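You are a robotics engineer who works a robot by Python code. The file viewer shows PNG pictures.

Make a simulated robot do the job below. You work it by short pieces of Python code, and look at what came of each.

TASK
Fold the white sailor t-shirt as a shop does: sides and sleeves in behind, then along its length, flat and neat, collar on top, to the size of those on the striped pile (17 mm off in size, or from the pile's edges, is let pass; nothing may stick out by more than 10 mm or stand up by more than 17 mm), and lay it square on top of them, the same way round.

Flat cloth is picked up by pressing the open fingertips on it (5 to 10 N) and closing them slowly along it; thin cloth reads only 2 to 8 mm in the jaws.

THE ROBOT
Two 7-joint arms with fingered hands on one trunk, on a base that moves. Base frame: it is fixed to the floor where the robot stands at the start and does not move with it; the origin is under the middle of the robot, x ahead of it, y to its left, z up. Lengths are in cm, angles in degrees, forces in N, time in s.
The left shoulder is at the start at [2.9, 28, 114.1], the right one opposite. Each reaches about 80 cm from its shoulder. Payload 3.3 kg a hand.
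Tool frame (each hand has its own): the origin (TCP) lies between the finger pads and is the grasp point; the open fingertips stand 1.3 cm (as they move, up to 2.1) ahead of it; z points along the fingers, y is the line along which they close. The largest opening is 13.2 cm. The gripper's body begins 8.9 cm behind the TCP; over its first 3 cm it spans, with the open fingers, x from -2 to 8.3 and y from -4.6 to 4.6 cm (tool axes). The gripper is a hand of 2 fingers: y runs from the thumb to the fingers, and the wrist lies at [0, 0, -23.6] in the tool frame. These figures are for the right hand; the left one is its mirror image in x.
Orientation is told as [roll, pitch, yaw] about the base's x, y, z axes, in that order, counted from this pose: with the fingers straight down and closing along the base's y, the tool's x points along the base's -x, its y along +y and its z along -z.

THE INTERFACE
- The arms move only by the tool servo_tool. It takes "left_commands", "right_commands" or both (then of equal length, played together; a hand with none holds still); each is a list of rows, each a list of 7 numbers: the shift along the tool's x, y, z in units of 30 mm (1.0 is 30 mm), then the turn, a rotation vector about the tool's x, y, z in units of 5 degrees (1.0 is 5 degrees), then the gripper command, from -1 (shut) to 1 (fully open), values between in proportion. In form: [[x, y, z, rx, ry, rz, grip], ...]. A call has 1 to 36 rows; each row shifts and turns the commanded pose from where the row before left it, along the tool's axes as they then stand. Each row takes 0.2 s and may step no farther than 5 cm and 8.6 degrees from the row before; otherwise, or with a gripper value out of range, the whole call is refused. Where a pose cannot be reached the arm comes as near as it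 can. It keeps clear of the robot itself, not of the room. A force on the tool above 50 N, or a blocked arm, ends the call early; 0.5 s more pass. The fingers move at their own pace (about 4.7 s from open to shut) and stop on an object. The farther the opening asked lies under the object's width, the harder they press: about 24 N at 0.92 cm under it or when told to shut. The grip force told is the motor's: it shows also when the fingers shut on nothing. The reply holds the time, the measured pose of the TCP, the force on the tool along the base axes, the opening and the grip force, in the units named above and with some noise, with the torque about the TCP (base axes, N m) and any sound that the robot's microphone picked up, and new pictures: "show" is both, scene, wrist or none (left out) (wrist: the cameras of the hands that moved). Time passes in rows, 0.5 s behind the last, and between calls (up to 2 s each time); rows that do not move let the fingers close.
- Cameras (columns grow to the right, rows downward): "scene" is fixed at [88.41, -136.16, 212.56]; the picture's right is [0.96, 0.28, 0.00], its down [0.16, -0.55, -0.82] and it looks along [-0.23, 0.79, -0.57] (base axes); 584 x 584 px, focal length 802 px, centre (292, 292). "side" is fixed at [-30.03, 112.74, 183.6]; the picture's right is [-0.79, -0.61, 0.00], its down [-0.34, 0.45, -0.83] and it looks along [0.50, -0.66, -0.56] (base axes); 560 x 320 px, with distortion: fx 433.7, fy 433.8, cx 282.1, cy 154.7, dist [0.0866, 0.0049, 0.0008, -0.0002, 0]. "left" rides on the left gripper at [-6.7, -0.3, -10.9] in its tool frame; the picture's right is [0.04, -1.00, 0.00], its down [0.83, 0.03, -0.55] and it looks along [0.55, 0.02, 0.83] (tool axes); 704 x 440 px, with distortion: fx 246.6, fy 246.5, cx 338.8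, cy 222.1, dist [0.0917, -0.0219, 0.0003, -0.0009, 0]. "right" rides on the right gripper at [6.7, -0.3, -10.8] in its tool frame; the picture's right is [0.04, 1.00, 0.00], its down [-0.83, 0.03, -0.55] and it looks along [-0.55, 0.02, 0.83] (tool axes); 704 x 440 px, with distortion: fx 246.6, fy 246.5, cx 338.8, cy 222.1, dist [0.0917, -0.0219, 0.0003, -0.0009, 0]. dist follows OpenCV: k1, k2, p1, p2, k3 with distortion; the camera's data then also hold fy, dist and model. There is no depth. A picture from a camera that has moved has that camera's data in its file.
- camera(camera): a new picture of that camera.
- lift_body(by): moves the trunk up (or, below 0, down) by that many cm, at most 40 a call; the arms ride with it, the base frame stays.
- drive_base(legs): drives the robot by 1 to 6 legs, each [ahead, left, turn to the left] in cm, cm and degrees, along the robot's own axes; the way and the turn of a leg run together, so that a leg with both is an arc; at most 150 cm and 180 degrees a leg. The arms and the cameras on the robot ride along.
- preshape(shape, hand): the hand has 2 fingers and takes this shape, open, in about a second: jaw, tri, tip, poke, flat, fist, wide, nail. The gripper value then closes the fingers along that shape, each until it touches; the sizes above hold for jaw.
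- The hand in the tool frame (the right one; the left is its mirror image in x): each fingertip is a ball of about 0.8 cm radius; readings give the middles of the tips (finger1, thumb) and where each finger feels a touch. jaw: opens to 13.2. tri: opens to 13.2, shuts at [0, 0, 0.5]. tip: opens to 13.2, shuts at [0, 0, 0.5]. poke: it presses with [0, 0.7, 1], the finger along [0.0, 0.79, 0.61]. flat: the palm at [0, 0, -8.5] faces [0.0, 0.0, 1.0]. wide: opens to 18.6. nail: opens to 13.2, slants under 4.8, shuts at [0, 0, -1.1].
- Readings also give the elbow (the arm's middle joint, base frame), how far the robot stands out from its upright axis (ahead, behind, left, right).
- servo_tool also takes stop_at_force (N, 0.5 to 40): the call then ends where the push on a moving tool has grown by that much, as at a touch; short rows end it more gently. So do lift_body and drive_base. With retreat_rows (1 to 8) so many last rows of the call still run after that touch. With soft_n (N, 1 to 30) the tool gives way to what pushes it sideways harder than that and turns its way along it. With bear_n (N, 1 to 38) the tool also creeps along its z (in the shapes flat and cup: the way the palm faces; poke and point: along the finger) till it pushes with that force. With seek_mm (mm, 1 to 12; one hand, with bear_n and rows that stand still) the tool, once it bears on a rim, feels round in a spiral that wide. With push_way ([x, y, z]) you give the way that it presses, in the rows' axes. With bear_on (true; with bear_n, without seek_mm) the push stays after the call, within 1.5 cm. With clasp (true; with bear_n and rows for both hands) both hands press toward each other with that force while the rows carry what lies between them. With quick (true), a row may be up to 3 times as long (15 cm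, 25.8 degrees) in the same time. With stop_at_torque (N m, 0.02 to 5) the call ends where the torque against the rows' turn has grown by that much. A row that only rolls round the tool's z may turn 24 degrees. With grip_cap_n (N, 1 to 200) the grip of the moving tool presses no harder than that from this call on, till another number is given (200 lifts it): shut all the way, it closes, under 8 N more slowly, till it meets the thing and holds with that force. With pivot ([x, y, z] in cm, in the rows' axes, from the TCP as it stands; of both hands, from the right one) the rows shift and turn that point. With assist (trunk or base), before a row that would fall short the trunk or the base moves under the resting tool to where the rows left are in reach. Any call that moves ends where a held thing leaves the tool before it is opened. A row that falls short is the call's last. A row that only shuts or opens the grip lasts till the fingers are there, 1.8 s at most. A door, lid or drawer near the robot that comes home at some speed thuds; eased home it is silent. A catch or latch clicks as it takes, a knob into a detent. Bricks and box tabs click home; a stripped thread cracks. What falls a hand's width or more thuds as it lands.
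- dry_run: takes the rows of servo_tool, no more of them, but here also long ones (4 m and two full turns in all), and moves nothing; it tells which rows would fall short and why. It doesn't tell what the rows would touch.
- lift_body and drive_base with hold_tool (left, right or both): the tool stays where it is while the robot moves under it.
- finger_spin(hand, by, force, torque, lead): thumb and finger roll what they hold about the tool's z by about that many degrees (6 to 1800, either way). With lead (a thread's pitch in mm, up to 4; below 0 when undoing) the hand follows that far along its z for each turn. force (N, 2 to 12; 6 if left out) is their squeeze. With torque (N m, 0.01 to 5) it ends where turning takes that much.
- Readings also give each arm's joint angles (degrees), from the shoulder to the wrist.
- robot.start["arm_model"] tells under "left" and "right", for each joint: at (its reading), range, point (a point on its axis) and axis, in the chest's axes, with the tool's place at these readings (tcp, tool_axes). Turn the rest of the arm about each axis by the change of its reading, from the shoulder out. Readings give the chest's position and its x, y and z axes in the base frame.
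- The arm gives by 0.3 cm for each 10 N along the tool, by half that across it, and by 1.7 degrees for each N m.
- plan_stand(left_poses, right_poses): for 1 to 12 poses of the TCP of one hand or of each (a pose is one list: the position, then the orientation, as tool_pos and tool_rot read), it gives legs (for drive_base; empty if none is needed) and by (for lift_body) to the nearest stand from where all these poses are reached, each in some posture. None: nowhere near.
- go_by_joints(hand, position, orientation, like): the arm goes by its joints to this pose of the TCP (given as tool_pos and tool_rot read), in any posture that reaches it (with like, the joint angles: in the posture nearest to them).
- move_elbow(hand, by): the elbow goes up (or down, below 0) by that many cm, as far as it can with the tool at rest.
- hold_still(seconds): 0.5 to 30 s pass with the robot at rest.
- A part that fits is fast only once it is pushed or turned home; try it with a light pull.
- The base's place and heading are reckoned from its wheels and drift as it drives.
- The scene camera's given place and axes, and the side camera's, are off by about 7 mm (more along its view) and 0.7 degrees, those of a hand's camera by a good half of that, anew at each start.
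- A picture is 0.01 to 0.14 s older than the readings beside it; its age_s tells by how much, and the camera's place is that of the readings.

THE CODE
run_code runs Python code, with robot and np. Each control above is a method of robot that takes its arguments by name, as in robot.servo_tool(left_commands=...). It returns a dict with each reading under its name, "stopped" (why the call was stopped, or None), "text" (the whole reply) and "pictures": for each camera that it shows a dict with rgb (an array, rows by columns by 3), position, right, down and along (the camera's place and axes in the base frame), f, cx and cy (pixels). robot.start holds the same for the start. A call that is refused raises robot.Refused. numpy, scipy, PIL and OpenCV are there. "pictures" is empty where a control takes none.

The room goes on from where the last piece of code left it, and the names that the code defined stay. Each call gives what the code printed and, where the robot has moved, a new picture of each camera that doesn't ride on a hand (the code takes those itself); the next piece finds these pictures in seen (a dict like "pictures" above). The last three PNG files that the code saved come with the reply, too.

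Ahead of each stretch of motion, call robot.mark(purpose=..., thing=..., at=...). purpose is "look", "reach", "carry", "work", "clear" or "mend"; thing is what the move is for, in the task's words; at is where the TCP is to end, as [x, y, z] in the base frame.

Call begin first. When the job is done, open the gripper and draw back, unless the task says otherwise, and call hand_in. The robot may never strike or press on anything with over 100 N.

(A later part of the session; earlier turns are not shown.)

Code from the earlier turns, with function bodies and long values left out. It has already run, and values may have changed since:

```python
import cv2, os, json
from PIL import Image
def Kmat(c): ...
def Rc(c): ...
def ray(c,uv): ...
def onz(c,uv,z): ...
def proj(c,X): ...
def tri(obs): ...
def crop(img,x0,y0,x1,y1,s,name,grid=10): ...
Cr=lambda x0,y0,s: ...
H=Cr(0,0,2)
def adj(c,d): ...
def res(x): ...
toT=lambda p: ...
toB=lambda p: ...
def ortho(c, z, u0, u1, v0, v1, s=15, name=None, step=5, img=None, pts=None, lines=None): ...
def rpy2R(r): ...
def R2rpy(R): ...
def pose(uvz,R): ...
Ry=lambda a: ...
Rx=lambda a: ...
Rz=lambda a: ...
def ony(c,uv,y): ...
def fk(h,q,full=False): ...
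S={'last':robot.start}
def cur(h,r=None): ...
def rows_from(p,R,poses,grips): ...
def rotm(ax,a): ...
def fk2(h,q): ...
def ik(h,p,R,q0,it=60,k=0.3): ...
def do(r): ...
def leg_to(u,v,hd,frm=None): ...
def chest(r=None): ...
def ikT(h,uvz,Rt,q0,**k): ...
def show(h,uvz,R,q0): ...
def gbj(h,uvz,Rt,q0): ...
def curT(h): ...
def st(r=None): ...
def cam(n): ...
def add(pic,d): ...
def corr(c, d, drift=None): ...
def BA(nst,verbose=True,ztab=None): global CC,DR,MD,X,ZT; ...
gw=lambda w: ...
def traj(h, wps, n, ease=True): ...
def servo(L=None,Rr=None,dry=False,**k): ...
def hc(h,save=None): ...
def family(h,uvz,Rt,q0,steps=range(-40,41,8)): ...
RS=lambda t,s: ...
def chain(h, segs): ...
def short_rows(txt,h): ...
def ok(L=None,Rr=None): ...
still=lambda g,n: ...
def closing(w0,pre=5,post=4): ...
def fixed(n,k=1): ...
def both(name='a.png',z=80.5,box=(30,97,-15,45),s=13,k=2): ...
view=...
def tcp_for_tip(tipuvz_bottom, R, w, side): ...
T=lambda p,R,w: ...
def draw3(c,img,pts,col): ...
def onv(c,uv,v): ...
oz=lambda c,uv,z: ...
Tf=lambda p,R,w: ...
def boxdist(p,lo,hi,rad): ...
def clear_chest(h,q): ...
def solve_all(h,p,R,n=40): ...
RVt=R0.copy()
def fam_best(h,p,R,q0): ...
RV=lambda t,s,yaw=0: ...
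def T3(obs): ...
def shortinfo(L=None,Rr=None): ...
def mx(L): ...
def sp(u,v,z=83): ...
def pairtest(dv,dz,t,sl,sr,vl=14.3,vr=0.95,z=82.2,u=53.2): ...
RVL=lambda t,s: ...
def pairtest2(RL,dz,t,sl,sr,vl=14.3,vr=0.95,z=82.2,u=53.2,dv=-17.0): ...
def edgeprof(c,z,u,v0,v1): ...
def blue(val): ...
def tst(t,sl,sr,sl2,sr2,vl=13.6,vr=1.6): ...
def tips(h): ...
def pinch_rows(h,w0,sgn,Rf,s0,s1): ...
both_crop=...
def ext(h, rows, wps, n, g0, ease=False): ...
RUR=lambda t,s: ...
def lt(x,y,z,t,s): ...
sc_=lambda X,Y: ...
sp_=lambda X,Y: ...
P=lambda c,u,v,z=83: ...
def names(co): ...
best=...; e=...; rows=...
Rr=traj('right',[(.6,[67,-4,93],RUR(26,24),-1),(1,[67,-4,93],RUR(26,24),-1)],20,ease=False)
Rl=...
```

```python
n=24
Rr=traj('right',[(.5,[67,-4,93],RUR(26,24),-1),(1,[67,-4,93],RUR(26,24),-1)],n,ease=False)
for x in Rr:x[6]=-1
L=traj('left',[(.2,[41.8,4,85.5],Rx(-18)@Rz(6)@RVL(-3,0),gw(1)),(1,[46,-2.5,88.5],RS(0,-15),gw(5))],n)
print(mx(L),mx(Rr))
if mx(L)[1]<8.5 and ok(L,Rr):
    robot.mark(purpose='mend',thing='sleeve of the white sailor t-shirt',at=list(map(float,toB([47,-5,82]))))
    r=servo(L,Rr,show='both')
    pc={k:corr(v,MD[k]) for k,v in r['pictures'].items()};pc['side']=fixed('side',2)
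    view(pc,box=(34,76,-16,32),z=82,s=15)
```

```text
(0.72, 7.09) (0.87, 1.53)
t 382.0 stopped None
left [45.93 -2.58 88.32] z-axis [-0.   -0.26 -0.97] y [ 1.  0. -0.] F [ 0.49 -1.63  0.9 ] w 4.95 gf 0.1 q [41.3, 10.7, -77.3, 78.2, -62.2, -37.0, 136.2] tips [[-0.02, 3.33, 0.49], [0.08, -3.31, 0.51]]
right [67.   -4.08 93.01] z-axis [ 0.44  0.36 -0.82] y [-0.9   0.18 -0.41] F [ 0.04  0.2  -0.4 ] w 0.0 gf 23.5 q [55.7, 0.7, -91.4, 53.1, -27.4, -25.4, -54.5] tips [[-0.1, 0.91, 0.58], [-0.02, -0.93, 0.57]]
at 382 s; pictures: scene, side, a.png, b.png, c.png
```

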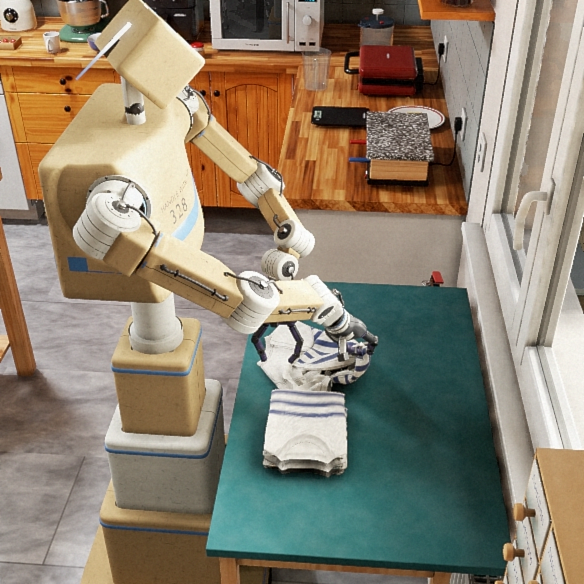

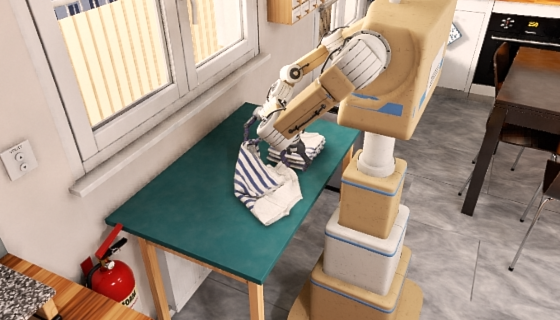

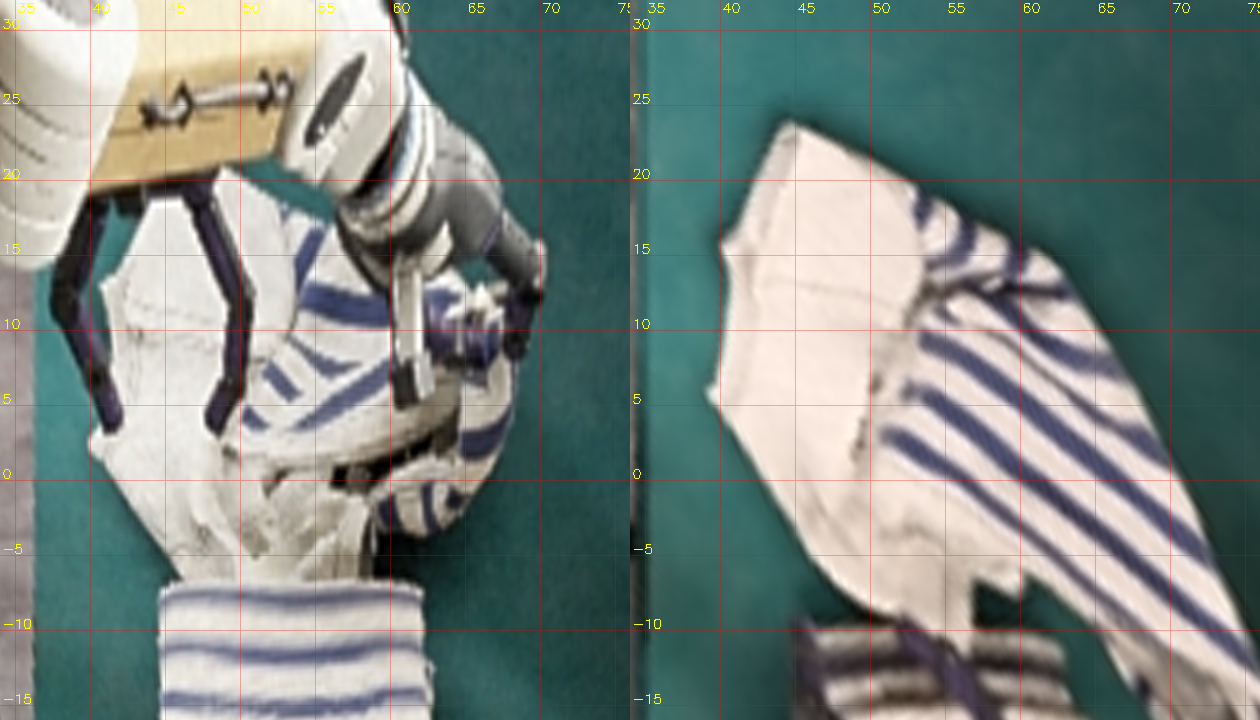

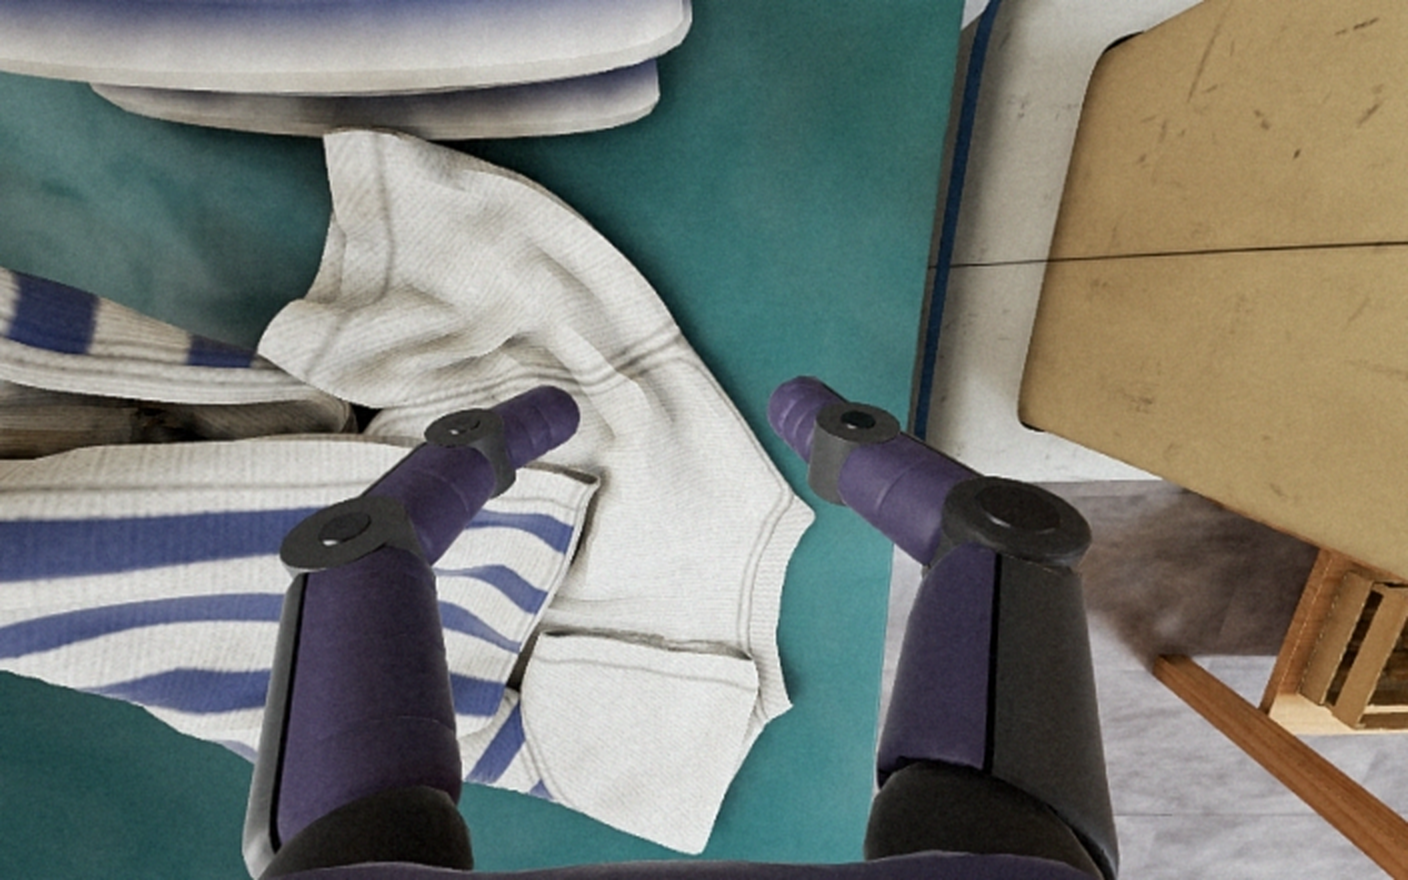

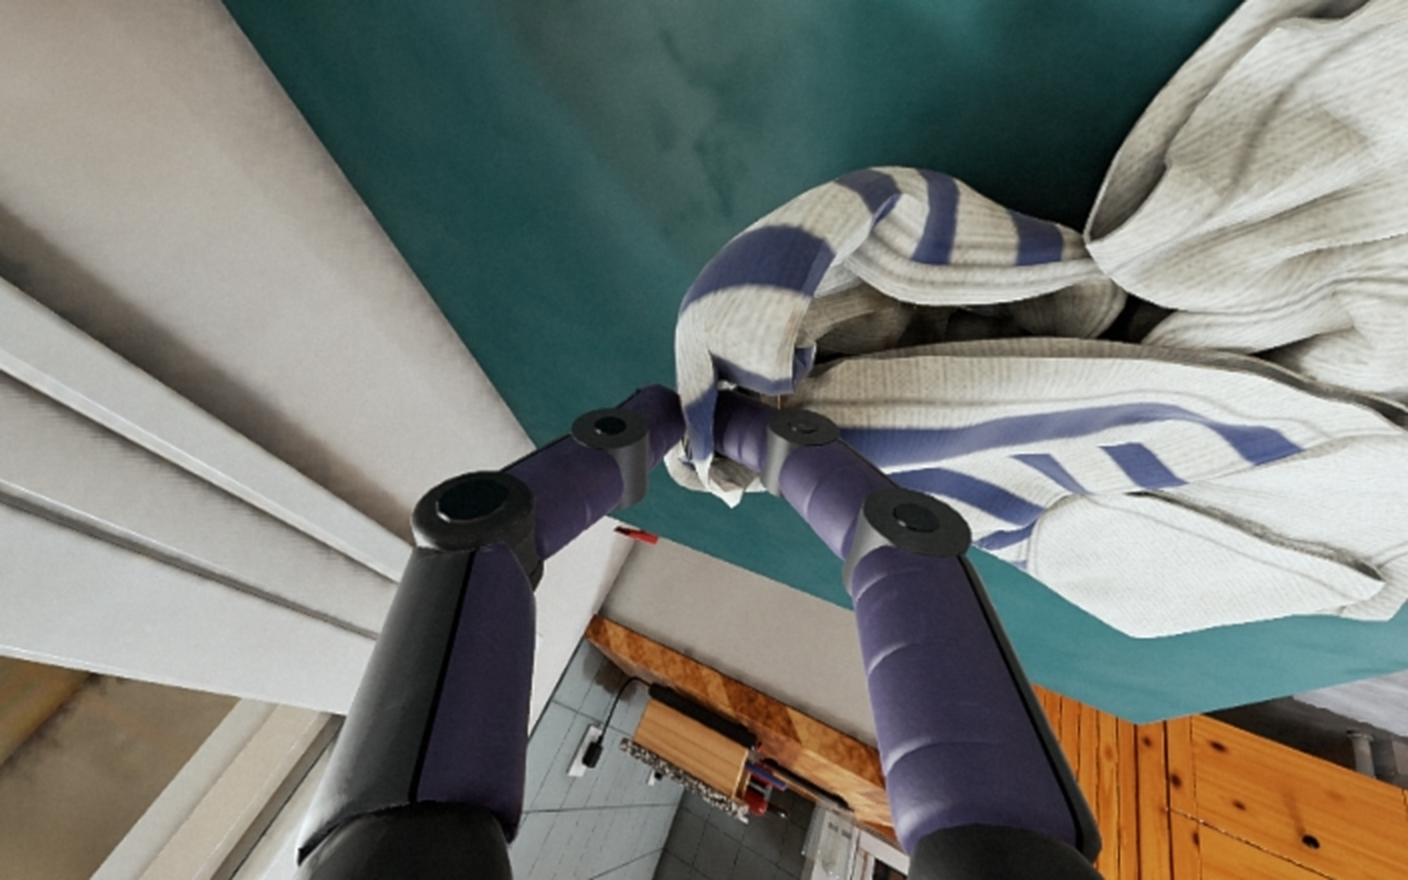

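```python
cl=pc['left']
for p in[(680,335),(630,265),(580,215),(530,180),(325,135),(260,350),(365,432),(815,515)]:
    print(p,[np.round(oz(cl,H(*p),z)[:2],1) for z in(80.5,81.5,82.5)])
print(T3([(cl,H(260,352)),(pc['right'],H(1087,240))]))
Image.fromarray(np.hstack([ortho(cl,81.2,36,62,-12,10,30),ortho(pc['side'],81.2,36,62,-12,10,30)])).save('a.png')
```

```text
(680, 335) [array([45.7, -3.9]), array([45.7, -4. ]), array([45.7, -4.1])]
(630, 265) [array([47.5, -6.5]), array([47.4, -6.5]), array([47.4, -6.4])]
(580, 215) [array([49.2, -8.2]), array([49.1, -8.1]), array([48.9, -8. ])]
(530, 180) [array([50.9, -9.3]), array([50.6, -9.2]), array([50.4, -9. ])]
(325, 135) [array([ 57.5, -10.7]), array([ 57. , -10.4]), array([ 56.4, -10.2])]
(260, 350) [array([61.9, -3.6]), array([61.1, -3.7]), array([60.3, -3.8])]
(365, 432) [array([58.8, -0.2]), array([58.2, -0.5]), array([57.5, -0.8])]
(815, 515) [array([39.9,  4.3]), array([40.2,  3.7]), array([40.5,  3.2])]
(array([59.24, -4.02, 83.67]), [0.16, 0.16])
at 382 s; pictures: a.png
```

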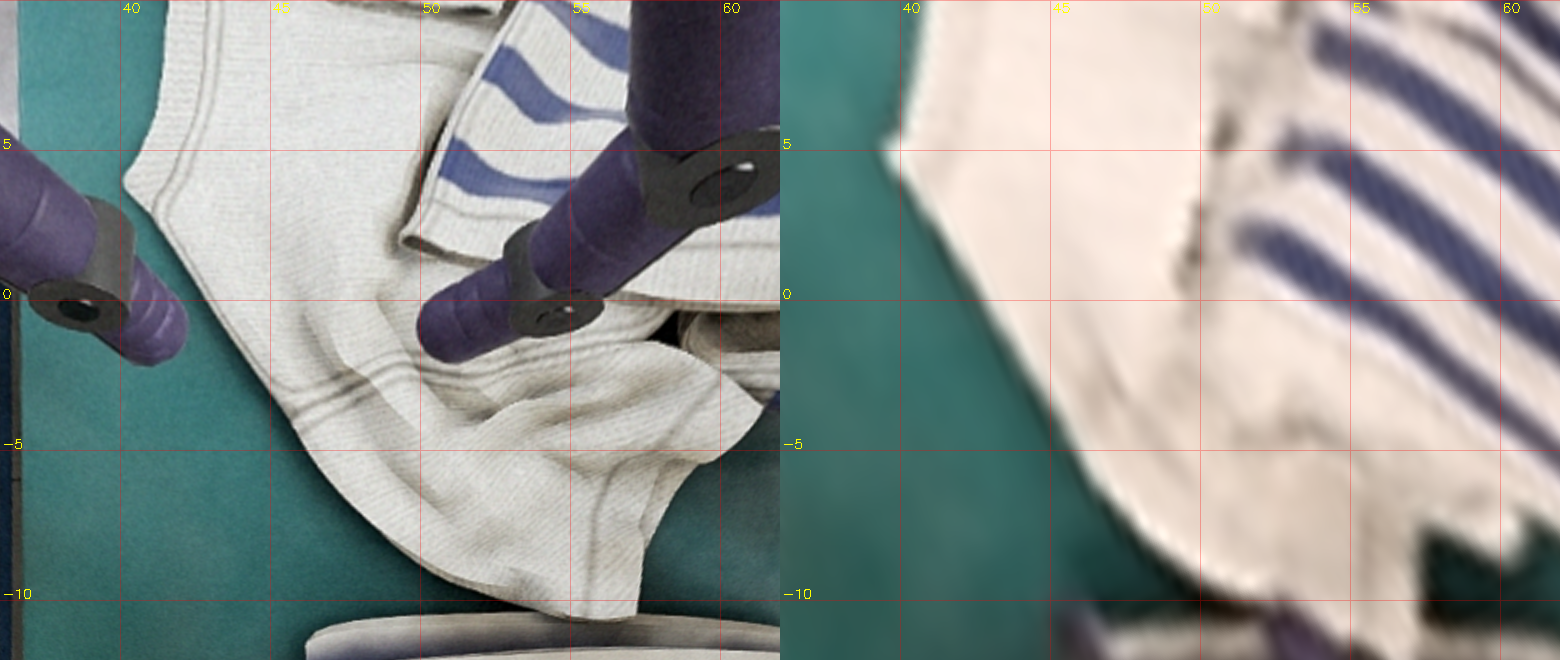

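```python
def pinch_dir(h,w0,d,Rf,s0,s1,post=5):
    # close slowly while the TCP shifts along d, so that the tip on that side stands still
    p0,Ra=curT(h);ws=[w0,w0];w=w0;d=np.array(d,float)
    while w-0.36>1.15:
        w-=0.36;ws+=[w,w]
    poses=[];gs=[]
    for i,w_ in enumerate(ws):
        f=(1/(w_+1.7)-1/(w0+1.7))/(1/(ws[-1]+1.7)-1/(w0+1.7))
        poses.append((p0+d*max(0,(i-1))*0.09,Rf(s0+(s1-s0)*f)));gs.append(gw(w_))
    return rows_from(p0,Ra,poses,gs)+still(-1,post)
L=traj('left',[(.6,[49.0,-6.9,85],RS(1,-15),gw(4.3)),(1,[49.4,-7.3,82.2],RS(1,-15),gw(4.2))],11)+still(gw(4.2),2)
if ok(L):
    r=servo(L)
    t0=toT(r['left_ft_torque']);f0=toT(r['left_force'])
    r=servo(still(gw(4.2),8),None,bear_n=9.5,show='wrist')
    print('dF',toT(r['left_force'])-f0,'dT',toT(r['left_ft_torque'])-t0,tips('left'))
    pc['left']=corr(r['pictures']['left'],MD['left']);view({'left':pc['left']})
```

```text
t 385.3 stopped None
left [49.38 -7.23 82.15] z-axis [ 0.02 -0.26 -0.97] y [1.   0.01 0.02] F [ 0.55 -1.84  1.6 ] w 4.14 gf 0.0 q [41.4, -6.4, -82.1, 41.6, -45.3, -26.4, 116.7] tips [[-0.04, 2.93, 0.43], [0.05, -2.92, 0.48]]
right [67.01 -4.12 93.01] z-axis [ 0.44  0.36 -0.82] y [-0.9   0.18 -0.41] F [ 0.1  -0.02 -0.3 ] w 0.0 gf 23.8 q [55.7, 0.7, -91.4, 53.1, -27.4, -25.4, -54.5] tips [[-0.1, 0.91, 0.58], [-0.02, -0.93, 0.57]]
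left_mean force [0.67, -2.04, 1.44]
right_mean force [0.05, 0.14, -0.27]
t 387.1 stopped None
left [49.45 -7.42 81.49] z-axis [ 0.02 -0.26 -0.97] y [1.   0.   0.02] F [-1.    0.61 10.3 ] w 4.23 gf 0.1 q [41.4, -9.0, -82.3, 35.6, -44.2, -23.9, 114.2] tips [[-0.04, 2.93, 0.43], [0.02, -2.97, 0.5]]
right [67.   -4.09 93.02] z-axis [ 0.44  0.36 -0.82] y [-0.9   0.18 -0.41] F [-0.27  0.16 -0.5 ] w 0.0 gf 24.6 q [55.7, 0.6, -91.4, 52.9, -27.4, -25.2, -54.6] tips [[-0.1, 0.91, 0.58], [-0.02, -0.93, 0.57]]
left_mean force [-0.09, -0.7, 6.38]
left_touch [None, [0.55, -3.39, 1.37]]
right_mean force [0.01, 0.03, -0.39]
dF [-1.55  2.45  8.7 ] dT [ 0.04  0.11 -0.03] [array([52.39, -7.56, 81.13]), array([46.49, -7.55, 80.96])]
at 387 s; pictures: scene, side, b.png
```

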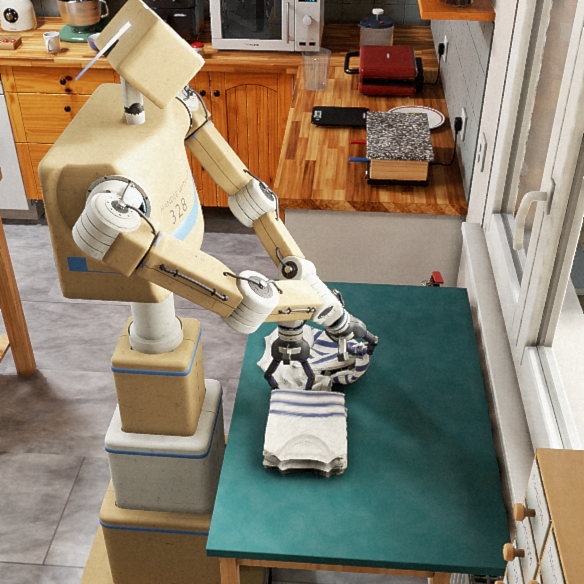

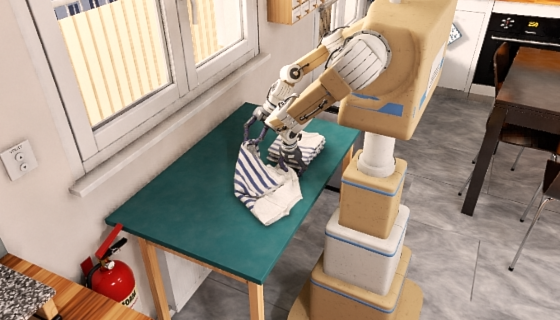

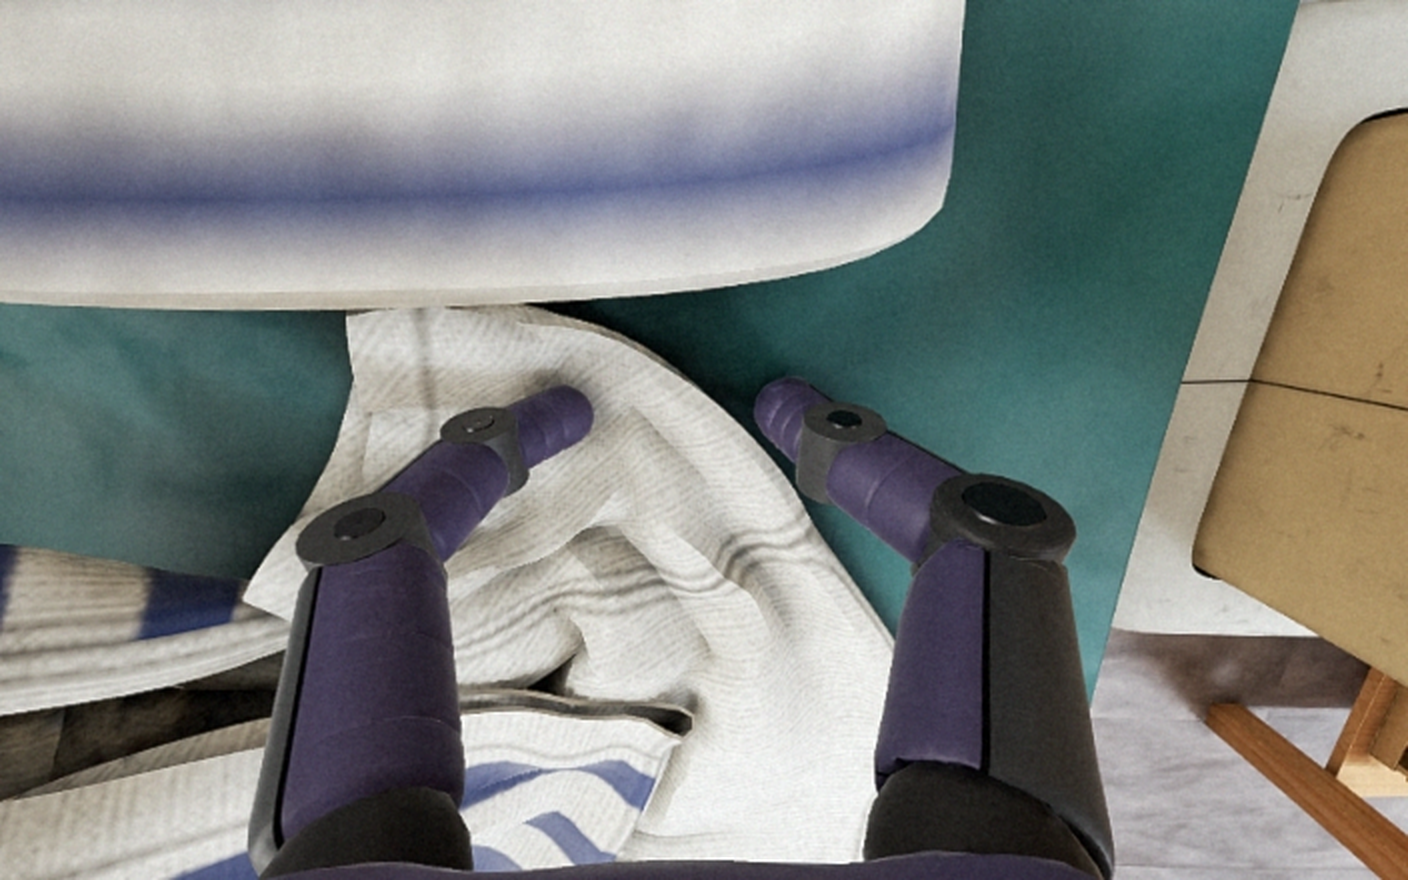

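```python
p,_=curT('left')
L=traj('left',[(1,p+[0,0,.08],RS(-1.2,-15),gw(4.2))],2)+still(gw(4.2),3)
r=servo(L,None,bear_n=9.5);dF=toT(r['left_force'])-f0;dT=toT(r['left_ft_torque'])-t0;print(dF,dT,tips('left'))
if dT[1]<0:
    L=pinch_dir('left',4.2,[1,0,0],lambda t:RS(t,-15),-1.2,-2.5)
    r=servo(L,None,bear_n=9.5)
    p,_=curT('left')
    L=traj('left',[(1,p+[-.3,1.5,3.5],RS(-2,-15),-1)],6)
    r=servo(L,None,show='wrist')
    pc['left']=corr(r['pictures']['left'],MD['left']);view({'left':pc['left']})
```

```text
t 388.1 stopped None
left [49.47 -7.47 81.48] z-axis [ 0.01 -0.26 -0.97] y [1.   0.   0.01] F [-0.24 -1.18  7.1 ] w 4.26 gf 0.2 q [41.6, -9.6, -82.1, 34.3, -44.5, -23.2, 113.7] tips [[-0.04, 2.93, 0.43], [0.02, -2.97, 0.5]]
right [67.   -4.13 93.02] z-axis [ 0.44  0.36 -0.82] y [-0.9   0.18 -0.41] F [-0.24 -0.16 -0.7 ] w 0.0 gf 23.6 q [55.7, 0.6, -91.4, 53.0, -27.4, -25.3, -54.5] tips [[-0.1, 0.91, 0.58], [-0.02, -0.93, 0.57]]
left_touch [None, [0.51, -3.4, 1.4]]
[-0.78  0.67  5.5 ] [0.07 0.02 0.  ] [array([52.4 , -7.61, 81.1 ]), array([46.5 , -7.58, 80.97])]
at 388 s; pictures: scene, side
```

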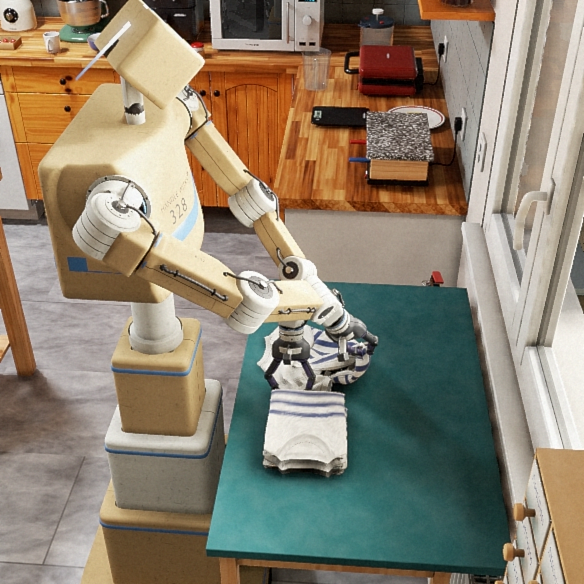

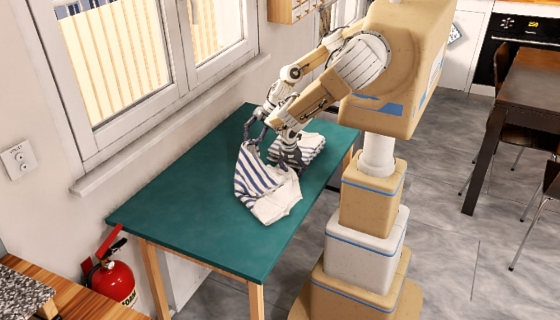

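```python
L=pinch_dir('left',4.2,[1,0,0],lambda t:RS(t,-15),-1.5,-3.5)
L=L[:1]+still(gw(4.2),2)+L[1:]
r=servo(L,None,bear_n=10);print(toT(r['left_force'])-f0,toT(r['left_ft_torque'])-t0,tips('left'))
p,_=curT('left')
L=traj('left',[(1,p+[-.3,1.5,3.5],RS(-2,-15),-1)],6)
r=servo(L,None,show='wrist')
pc['left']=corr(r['pictures']['left'],MD['left']);view({'left':pc['left']})
```

```text
t 388.7 stopped None
left [49.51 -7.48 81.47] z-axis [ 0.01 -0.26 -0.97] y [1.   0.   0.01] F [-0.06 -0.29  7.8 ] w 4.26 gf 0.1 q [41.6, -9.7, -82.1, 34.1, -44.4, -23.1, 113.6] tips [[-0.04, 2.93, 0.43], [0.02, -2.97, 0.5]]
right [67.   -4.11 93.02] z-axis [ 0.44  0.36 -0.82] y [-0.9   0.18 -0.41] F [ 0.   0.  -0.5] w 0.0 gf 24.4 q [55.7, 0.6, -91.4, 53.0, -27.4, -25.3, -54.5] tips [[-0.1, 0.91, 0.58], [-0.02, -0.93, 0.57]]
left_touch [None, [0.51, -3.27, 1.42]]
[-0.61  1.55  6.2 ] [ 0.03 -0.11  0.02] [array([52.45, -7.62, 81.09]), array([46.55, -7.59, 80.96])]
t 390.4 stopped None
left [49.15 -5.93 84.9 ] z-axis [-0.04 -0.26 -0.96] y [ 1.   -0.01 -0.04] F [ 0.63 -1.96  1.2 ] w 0.09 gf 0.0 q [43.3, -2.0, -77.6, 49.9, -54.8, -28.2, 120.9] tips [[0.03, 0.86, 0.5], [-0.01, -0.8, 0.47]]
right [67.02 -4.11 93.01] z-axis [ 0.44  0.36 -0.82] y [-0.9   0.18 -0.41] F [ 0.06 -0.22 -0.5 ] w 0.0 gf 23.6 q [55.7, 0.7, -91.4, 53.2, -27.4, -25.4, -54.5] tips [[-0.1, 0.91, 0.58], [-0.02, -0.93, 0.57]]
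at 390 s; pictures: scene, side, b.png
```

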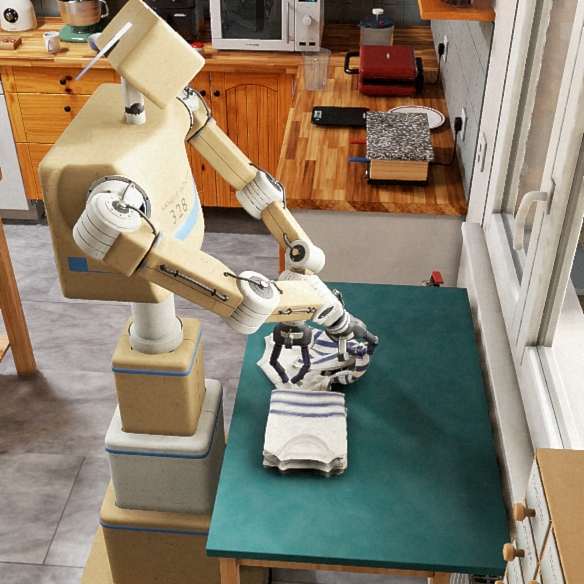

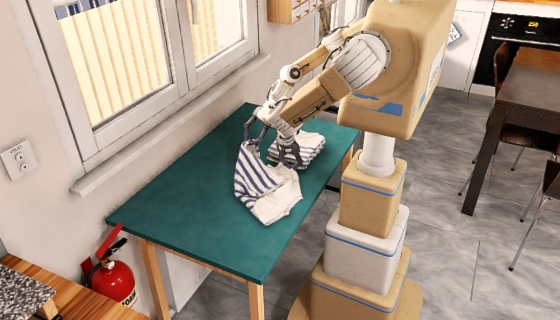

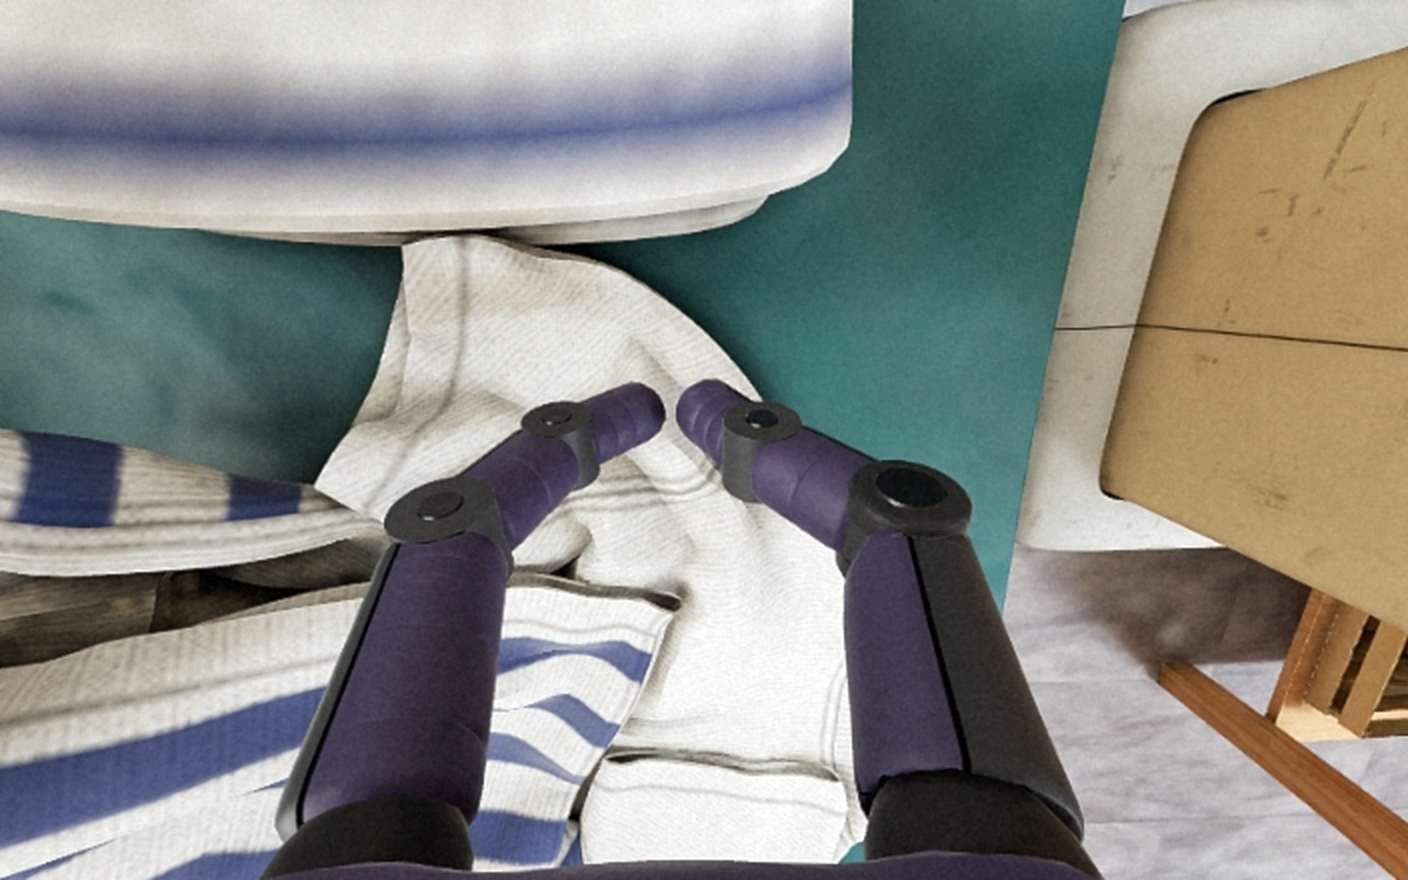

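```python
robot.mark(purpose='mend',thing='sleeve of the white sailor t-shirt',at=list(map(float,toB([49.4,-7.3,81.5]))))
r=do(robot.lift_body(by=-6,hold_tool='both'));st();print(r['text'][:300])
L=traj('left',[(.65,[49.3,-6.7,84.2],RS(-1,-19),gw(4.3)),(1,[49.4,-7.2,82.1],RS(-1,-19),gw(4.2))],11)+still(gw(4.2),2)
L2=ext('left',L,[(.3,[49.4,-7.4,81.3],RS(-1.5,-19),gw(4.2)),(1,[51.2,-7.4,81.3],RS(-3.5,-19),gw(4.2))],12,gw(4.2))
print(ok(L2))
```

```text
t 391.9 stopped None
left [49.16 -5.95 84.94] z-axis [-0.04 -0.26 -0.96] y [ 1.   -0.01 -0.04] F [ 0.73 -1.98  1.3 ] w 0.0 gf 2.8 q [46.5, 1.9, -72.7, 65.7, -68.1, -33.7, 134.5] tips [[0.03, 0.7, 0.51], [-0.04, -0.67, 0.4]]
right [67.04 -4.14 93.07] z-axis [ 0.44  0.36 -0.82] y [-0.9   0.18 -0.41] F [-0.12 -0.08 -0.4 ] w 0.0 gf 24.0 q [60.7, 5.3, -86.1, 67.0, -38.2, -32.4, -47.3] tips [[-0.1, 0.91, 0.58], [-0.02, -0.93, 0.57]]
t: 391.9
left_tool_pos: [49.37, 3.8, 84.94]
left_tool_rot: [-2.1, -15.1, -78.8]
left_force: [1.1, -1.8, 1.3]
left_ft_torque: [0.34, 0.23, 0.02]
left_width: 0.0
left_grip_force: 2.8
left_shape: jaw
left_fingertips: [[0.03, 0.7, 0.51], [-0.04, -0.67, 0.4]]
left_joint angles: [46.5, 1.9, -72.7, 65.7, -
True
at 392 s; pictures: scene, side
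```

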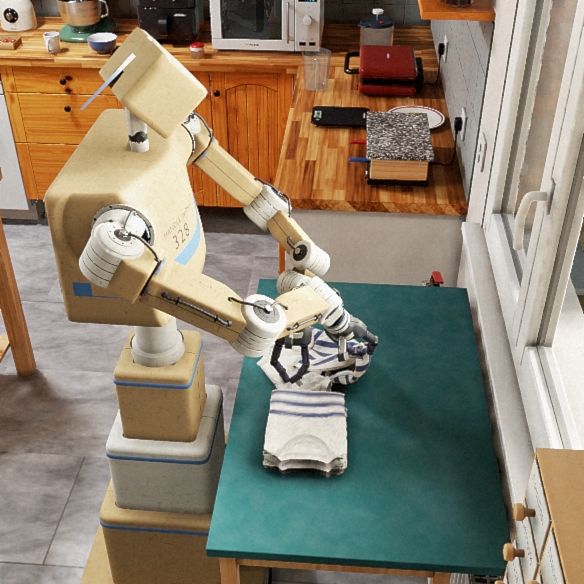

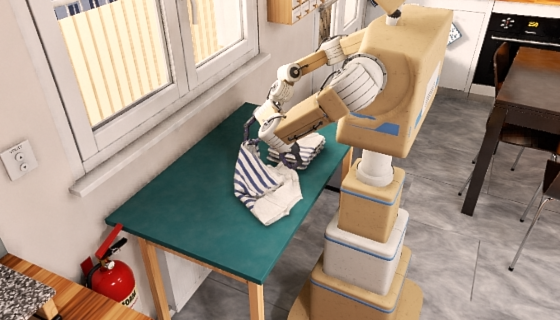

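```python
print(S['last']['t'], curT('left')[0])
L=traj('left',[(.65,[49.3,-6.7,84.2],RS(-1,-19),gw(4.3)),(1,[49.4,-7.2,82.1],RS(-1,-19),gw(4.2))],11)+still(gw(4.2),2)
if ok(L):
    r=servo(L)
    t0=toT(r['left_ft_torque']);f0=toT(r['left_force'])
    r=servo(still(gw(4.2),8),None,bear_n=9.5)
    dF=toT(r['left_force'])-f0;dT=toT(r['left_ft_torque'])-t0;print('dF',dF,'dT',dT,tips('left'))
    L=pinch_dir('left',4.2,[1,0,0],lambda t:RS(t,-19),-1.2,-3.0)
    if dF[2]>4 and ok(L):
        ta=r['t'];r=servo(L,None,bear_n=10,show='wrist');print(r['t']-ta,len(L),toT(r['left_force'])-f0,toT(r['left_ft_torque'])-t0,tips('left'))
        pc['left']=corr(r['pictures']['left'],MD['left']);view({'left':pc['left']})
```

```text
391.9 [49.16 -5.95 84.94]
t 394.6 stopped None
left [49.29 -7.12 82.01] z-axis [-0.02 -0.32 -0.95] y [ 1.   -0.01 -0.02] F [ 0.75 -1.88  1.3 ] w 4.23 gf 0.2 q [43.3, 1.8, -74.5, 60.4, -57.5, -30.2, 125.2] tips [[0.06, 2.92, 0.56], [0.05, -2.87, 0.53]]
right [67.01 -4.11 93.  ] z-axis [ 0.44  0.36 -0.82] y [-0.9   0.18 -0.41] F [-0.18  0.14  0.  ] w 0.0 gf 23.9 q [60.7, 5.2, -86.2, 66.8, -38.1, -32.3, -47.4] tips [[-0.1, 0.91, 0.58], [-0.02, -0.93, 0.57]]
left_mean force [1.02, -2.05, 1.44]
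right_mean force [-0.02, 0.06, -0.34]
t 396.6 stopped None
left [49.5  -7.45 81.48] z-axis [-0.01 -0.33 -0.94] y [ 1.   -0.   -0.01] F [ 1.24  0.57 11.8 ] w 4.14 gf 0.0 q [43.0, 0.9, -75.0, 58.4, -55.6, -29.9, 123.5] tips [[0.04, 2.85, 0.56], [0.05, -2.87, 0.53]]
right [66.98 -4.07 93.02] z-axis [ 0.44  0.36 -0.82] y [-0.9   0.18 -0.41] F [ 0.06 -0.22 -0.2 ] w 0.0 gf 24.1 q [60.7, 5.2, -86.2, 66.7, -38.1, -32.2, -47.4] tips [[-0.1, 0.91, 0.58], [-0.02, -0.93, 0.57]]
left_mean force [1.52, -0.52, 6.99]
left_touch [[0.54, 2.75, 1.4], None]
right_mean force [-0.05, 0.03, -0.29]
dF [ 0.49  2.45 10.5 ] dT [ 0.05 -0.34  0.09] [array([52.34, -7.61, 80.9 ]), array([46.62, -7.57, 81.  ])]
t 401.4 stopped None
left [50.69 -7.59 81.23] z-axis [-0.06 -0.33 -0.94] y [ 1.   -0.02 -0.06] F [-2.88 -1.67 11.9 ] w 1.11 gf 24.5 q [45.9, -3.5, -74.1, 46.6, -57.1, -24.0, 119.0] tips [[-0.01, 0.47, 0.15], [0.01, -1.17, 0.22]]
right [66.98 -4.12 93.02] z-axis [ 0.44  0.36 -0.82] y [-0.9   0.18 -0.41] F [-0.1   0.02 -0.4 ] w 0.0 gf 24.1 q [60.7, 5.1, -86.2, 66.5, -38.1, -32.1, -47.5] tips [[-0.1, 0.91, 0.58], [-0.02, -0.93, 0.57]]
left_mean force [-2.58, -2.23, 11.67]
left_touch [None, [0.46, -1.22, 1.21]]
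right_mean force [0.09, -0.03, -0.39]
4.7999999999999545 23 [-3.63  0.22 10.6 ] [ 0.07  0.17 -0.02] [array([51.15, -7.65, 81.06]), array([49.5 , -7.63, 81.09])]
at 401 s; pictures: scene, side, b.png
```

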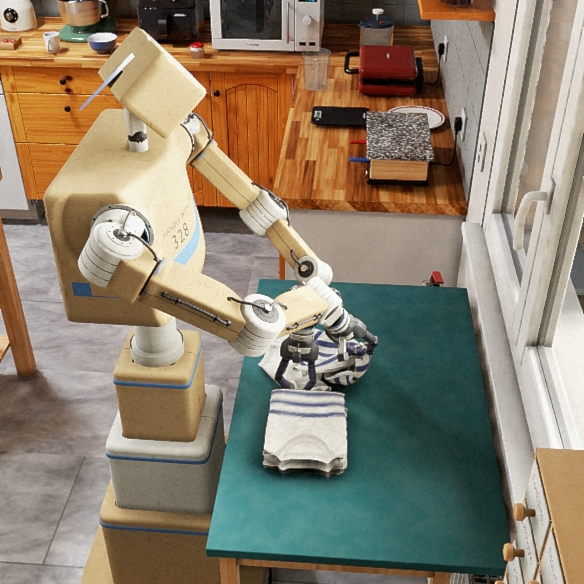

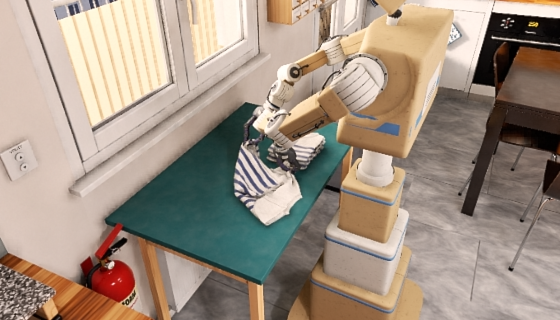

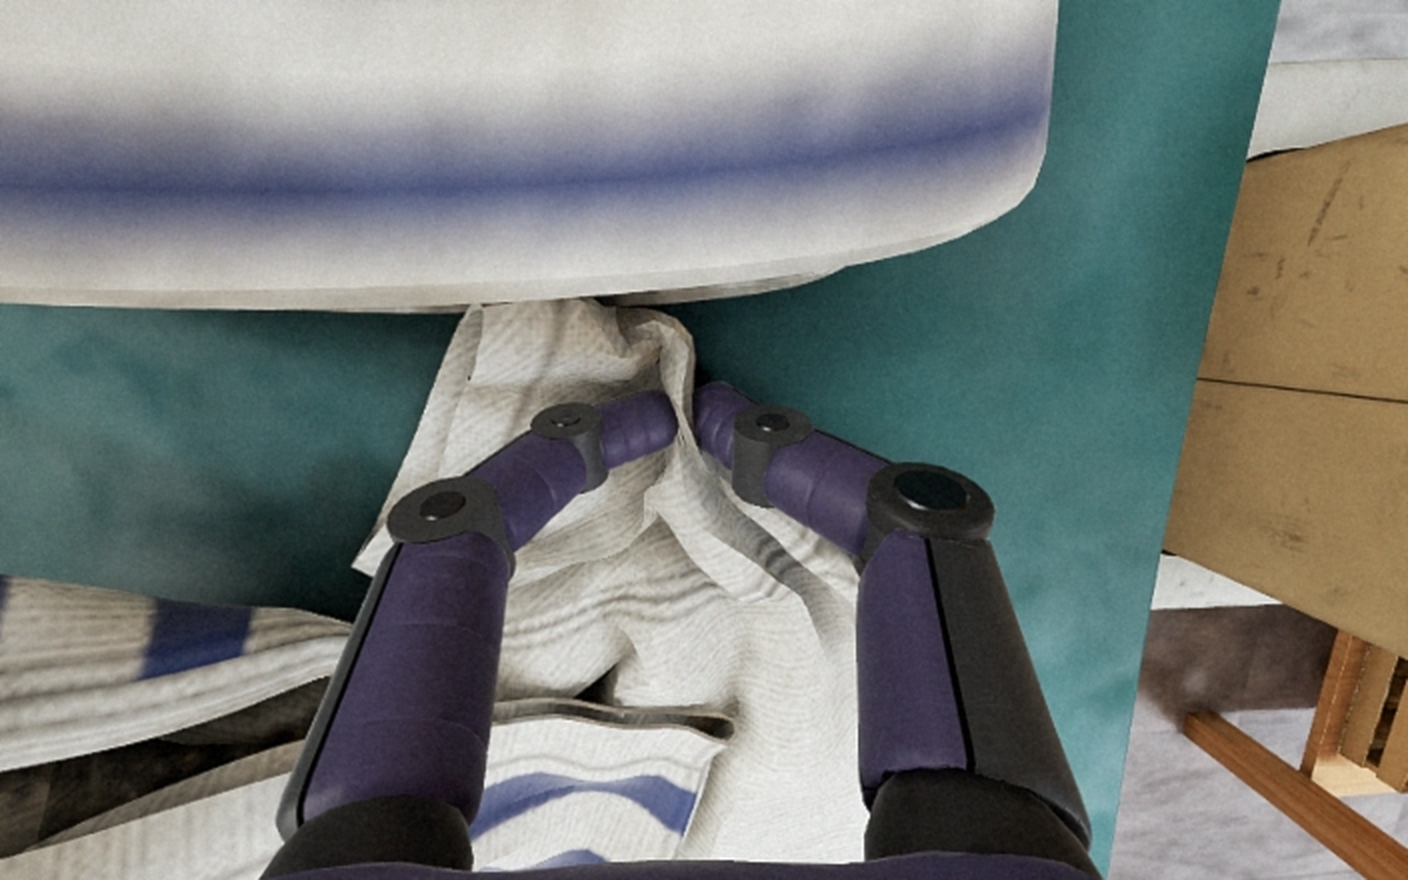

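```python
def RYL(t,s,yaw): return Rx(s)@Ry(-t)@Rz(yaw)@RVL(0,0)   # left: yaw 90 = RS, 0 = RVL
def RYR(t,s,yaw): return Rx(s)@Ry(-t)@Rz(yaw)@RVt        # right: yaw 90 = RUR, 0 = RV
n=36
L=traj('left',[(.2,[51,-2.5,90],RYL(0,-19,78),-1),(.55,[54,10,108],RYL(12,-17,42),-1),(1,[60,22,127],RYL(28,-12,0),-1)],n)
Rr=traj('right',[(.2,[66.5,-4.5,98],RYR(26,24,80),-1),(.55,[64,-7,111],RYR(27,22,45),-1),(1,[62,-9.5,125],RYR(28,18,0),-1)],n)
for x in L+Rr:x[6]=-1
print(mx(L),mx(Rr))
if ok(L,Rr):
    robot.mark(purpose='mend',thing='white sailor t-shirt',at=list(map(float,toB([60,22,127]))))
    r=servo(L,Rr,show='both')
    pc={k:corr(v,MD[k]) for k,v in r['pictures'].items()};pc['side']=fixed('side',1)
    view(pc)
    A=cv2.resize(pc['scene']['rgb'][110:420,200:460],(780,930),interpolation=cv2.INTER_CUBIC);B=cv2.resize(pc['side']['rgb'][20:252,140:335],(780,930),interpolation=cv2.INTER_CUBIC)
    Image.fromarray(np.hstack([A,B])).save('a.png')
```

```text
(2.89, 5.24) (1.82, 4.76)
t 409.7 stopped None
left [ 60.08  21.79 126.84] z-axis [ 0.47 -0.18 -0.86] y [-0.   -0.98  0.2 ] F [-2.   -3.37  1.5 ] w 0.54 gf 10.7 q [136.4, 52.5, -107.6, 120.9, -71.9, 11.1, 74.2] tips [[0.02, 0.74, 0.27], [-0.03, -1.05, 0.38]]
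right [ 62.04  -9.39 125.03] z-axis [ 0.47  0.27 -0.84] y [-0.    0.95  0.31] F [ 0.12  0.59 -0.5 ] w 0.0 gf 23.9 q [119.2, 12.9, -92.0, 104.0, -72.0, -1.3, 99.4] tips [[-0.1, 0.91, 0.58], [-0.04, -0.8, 0.62]]
at 410 s; pictures: scene, side, b.png, c.png, a.png
```

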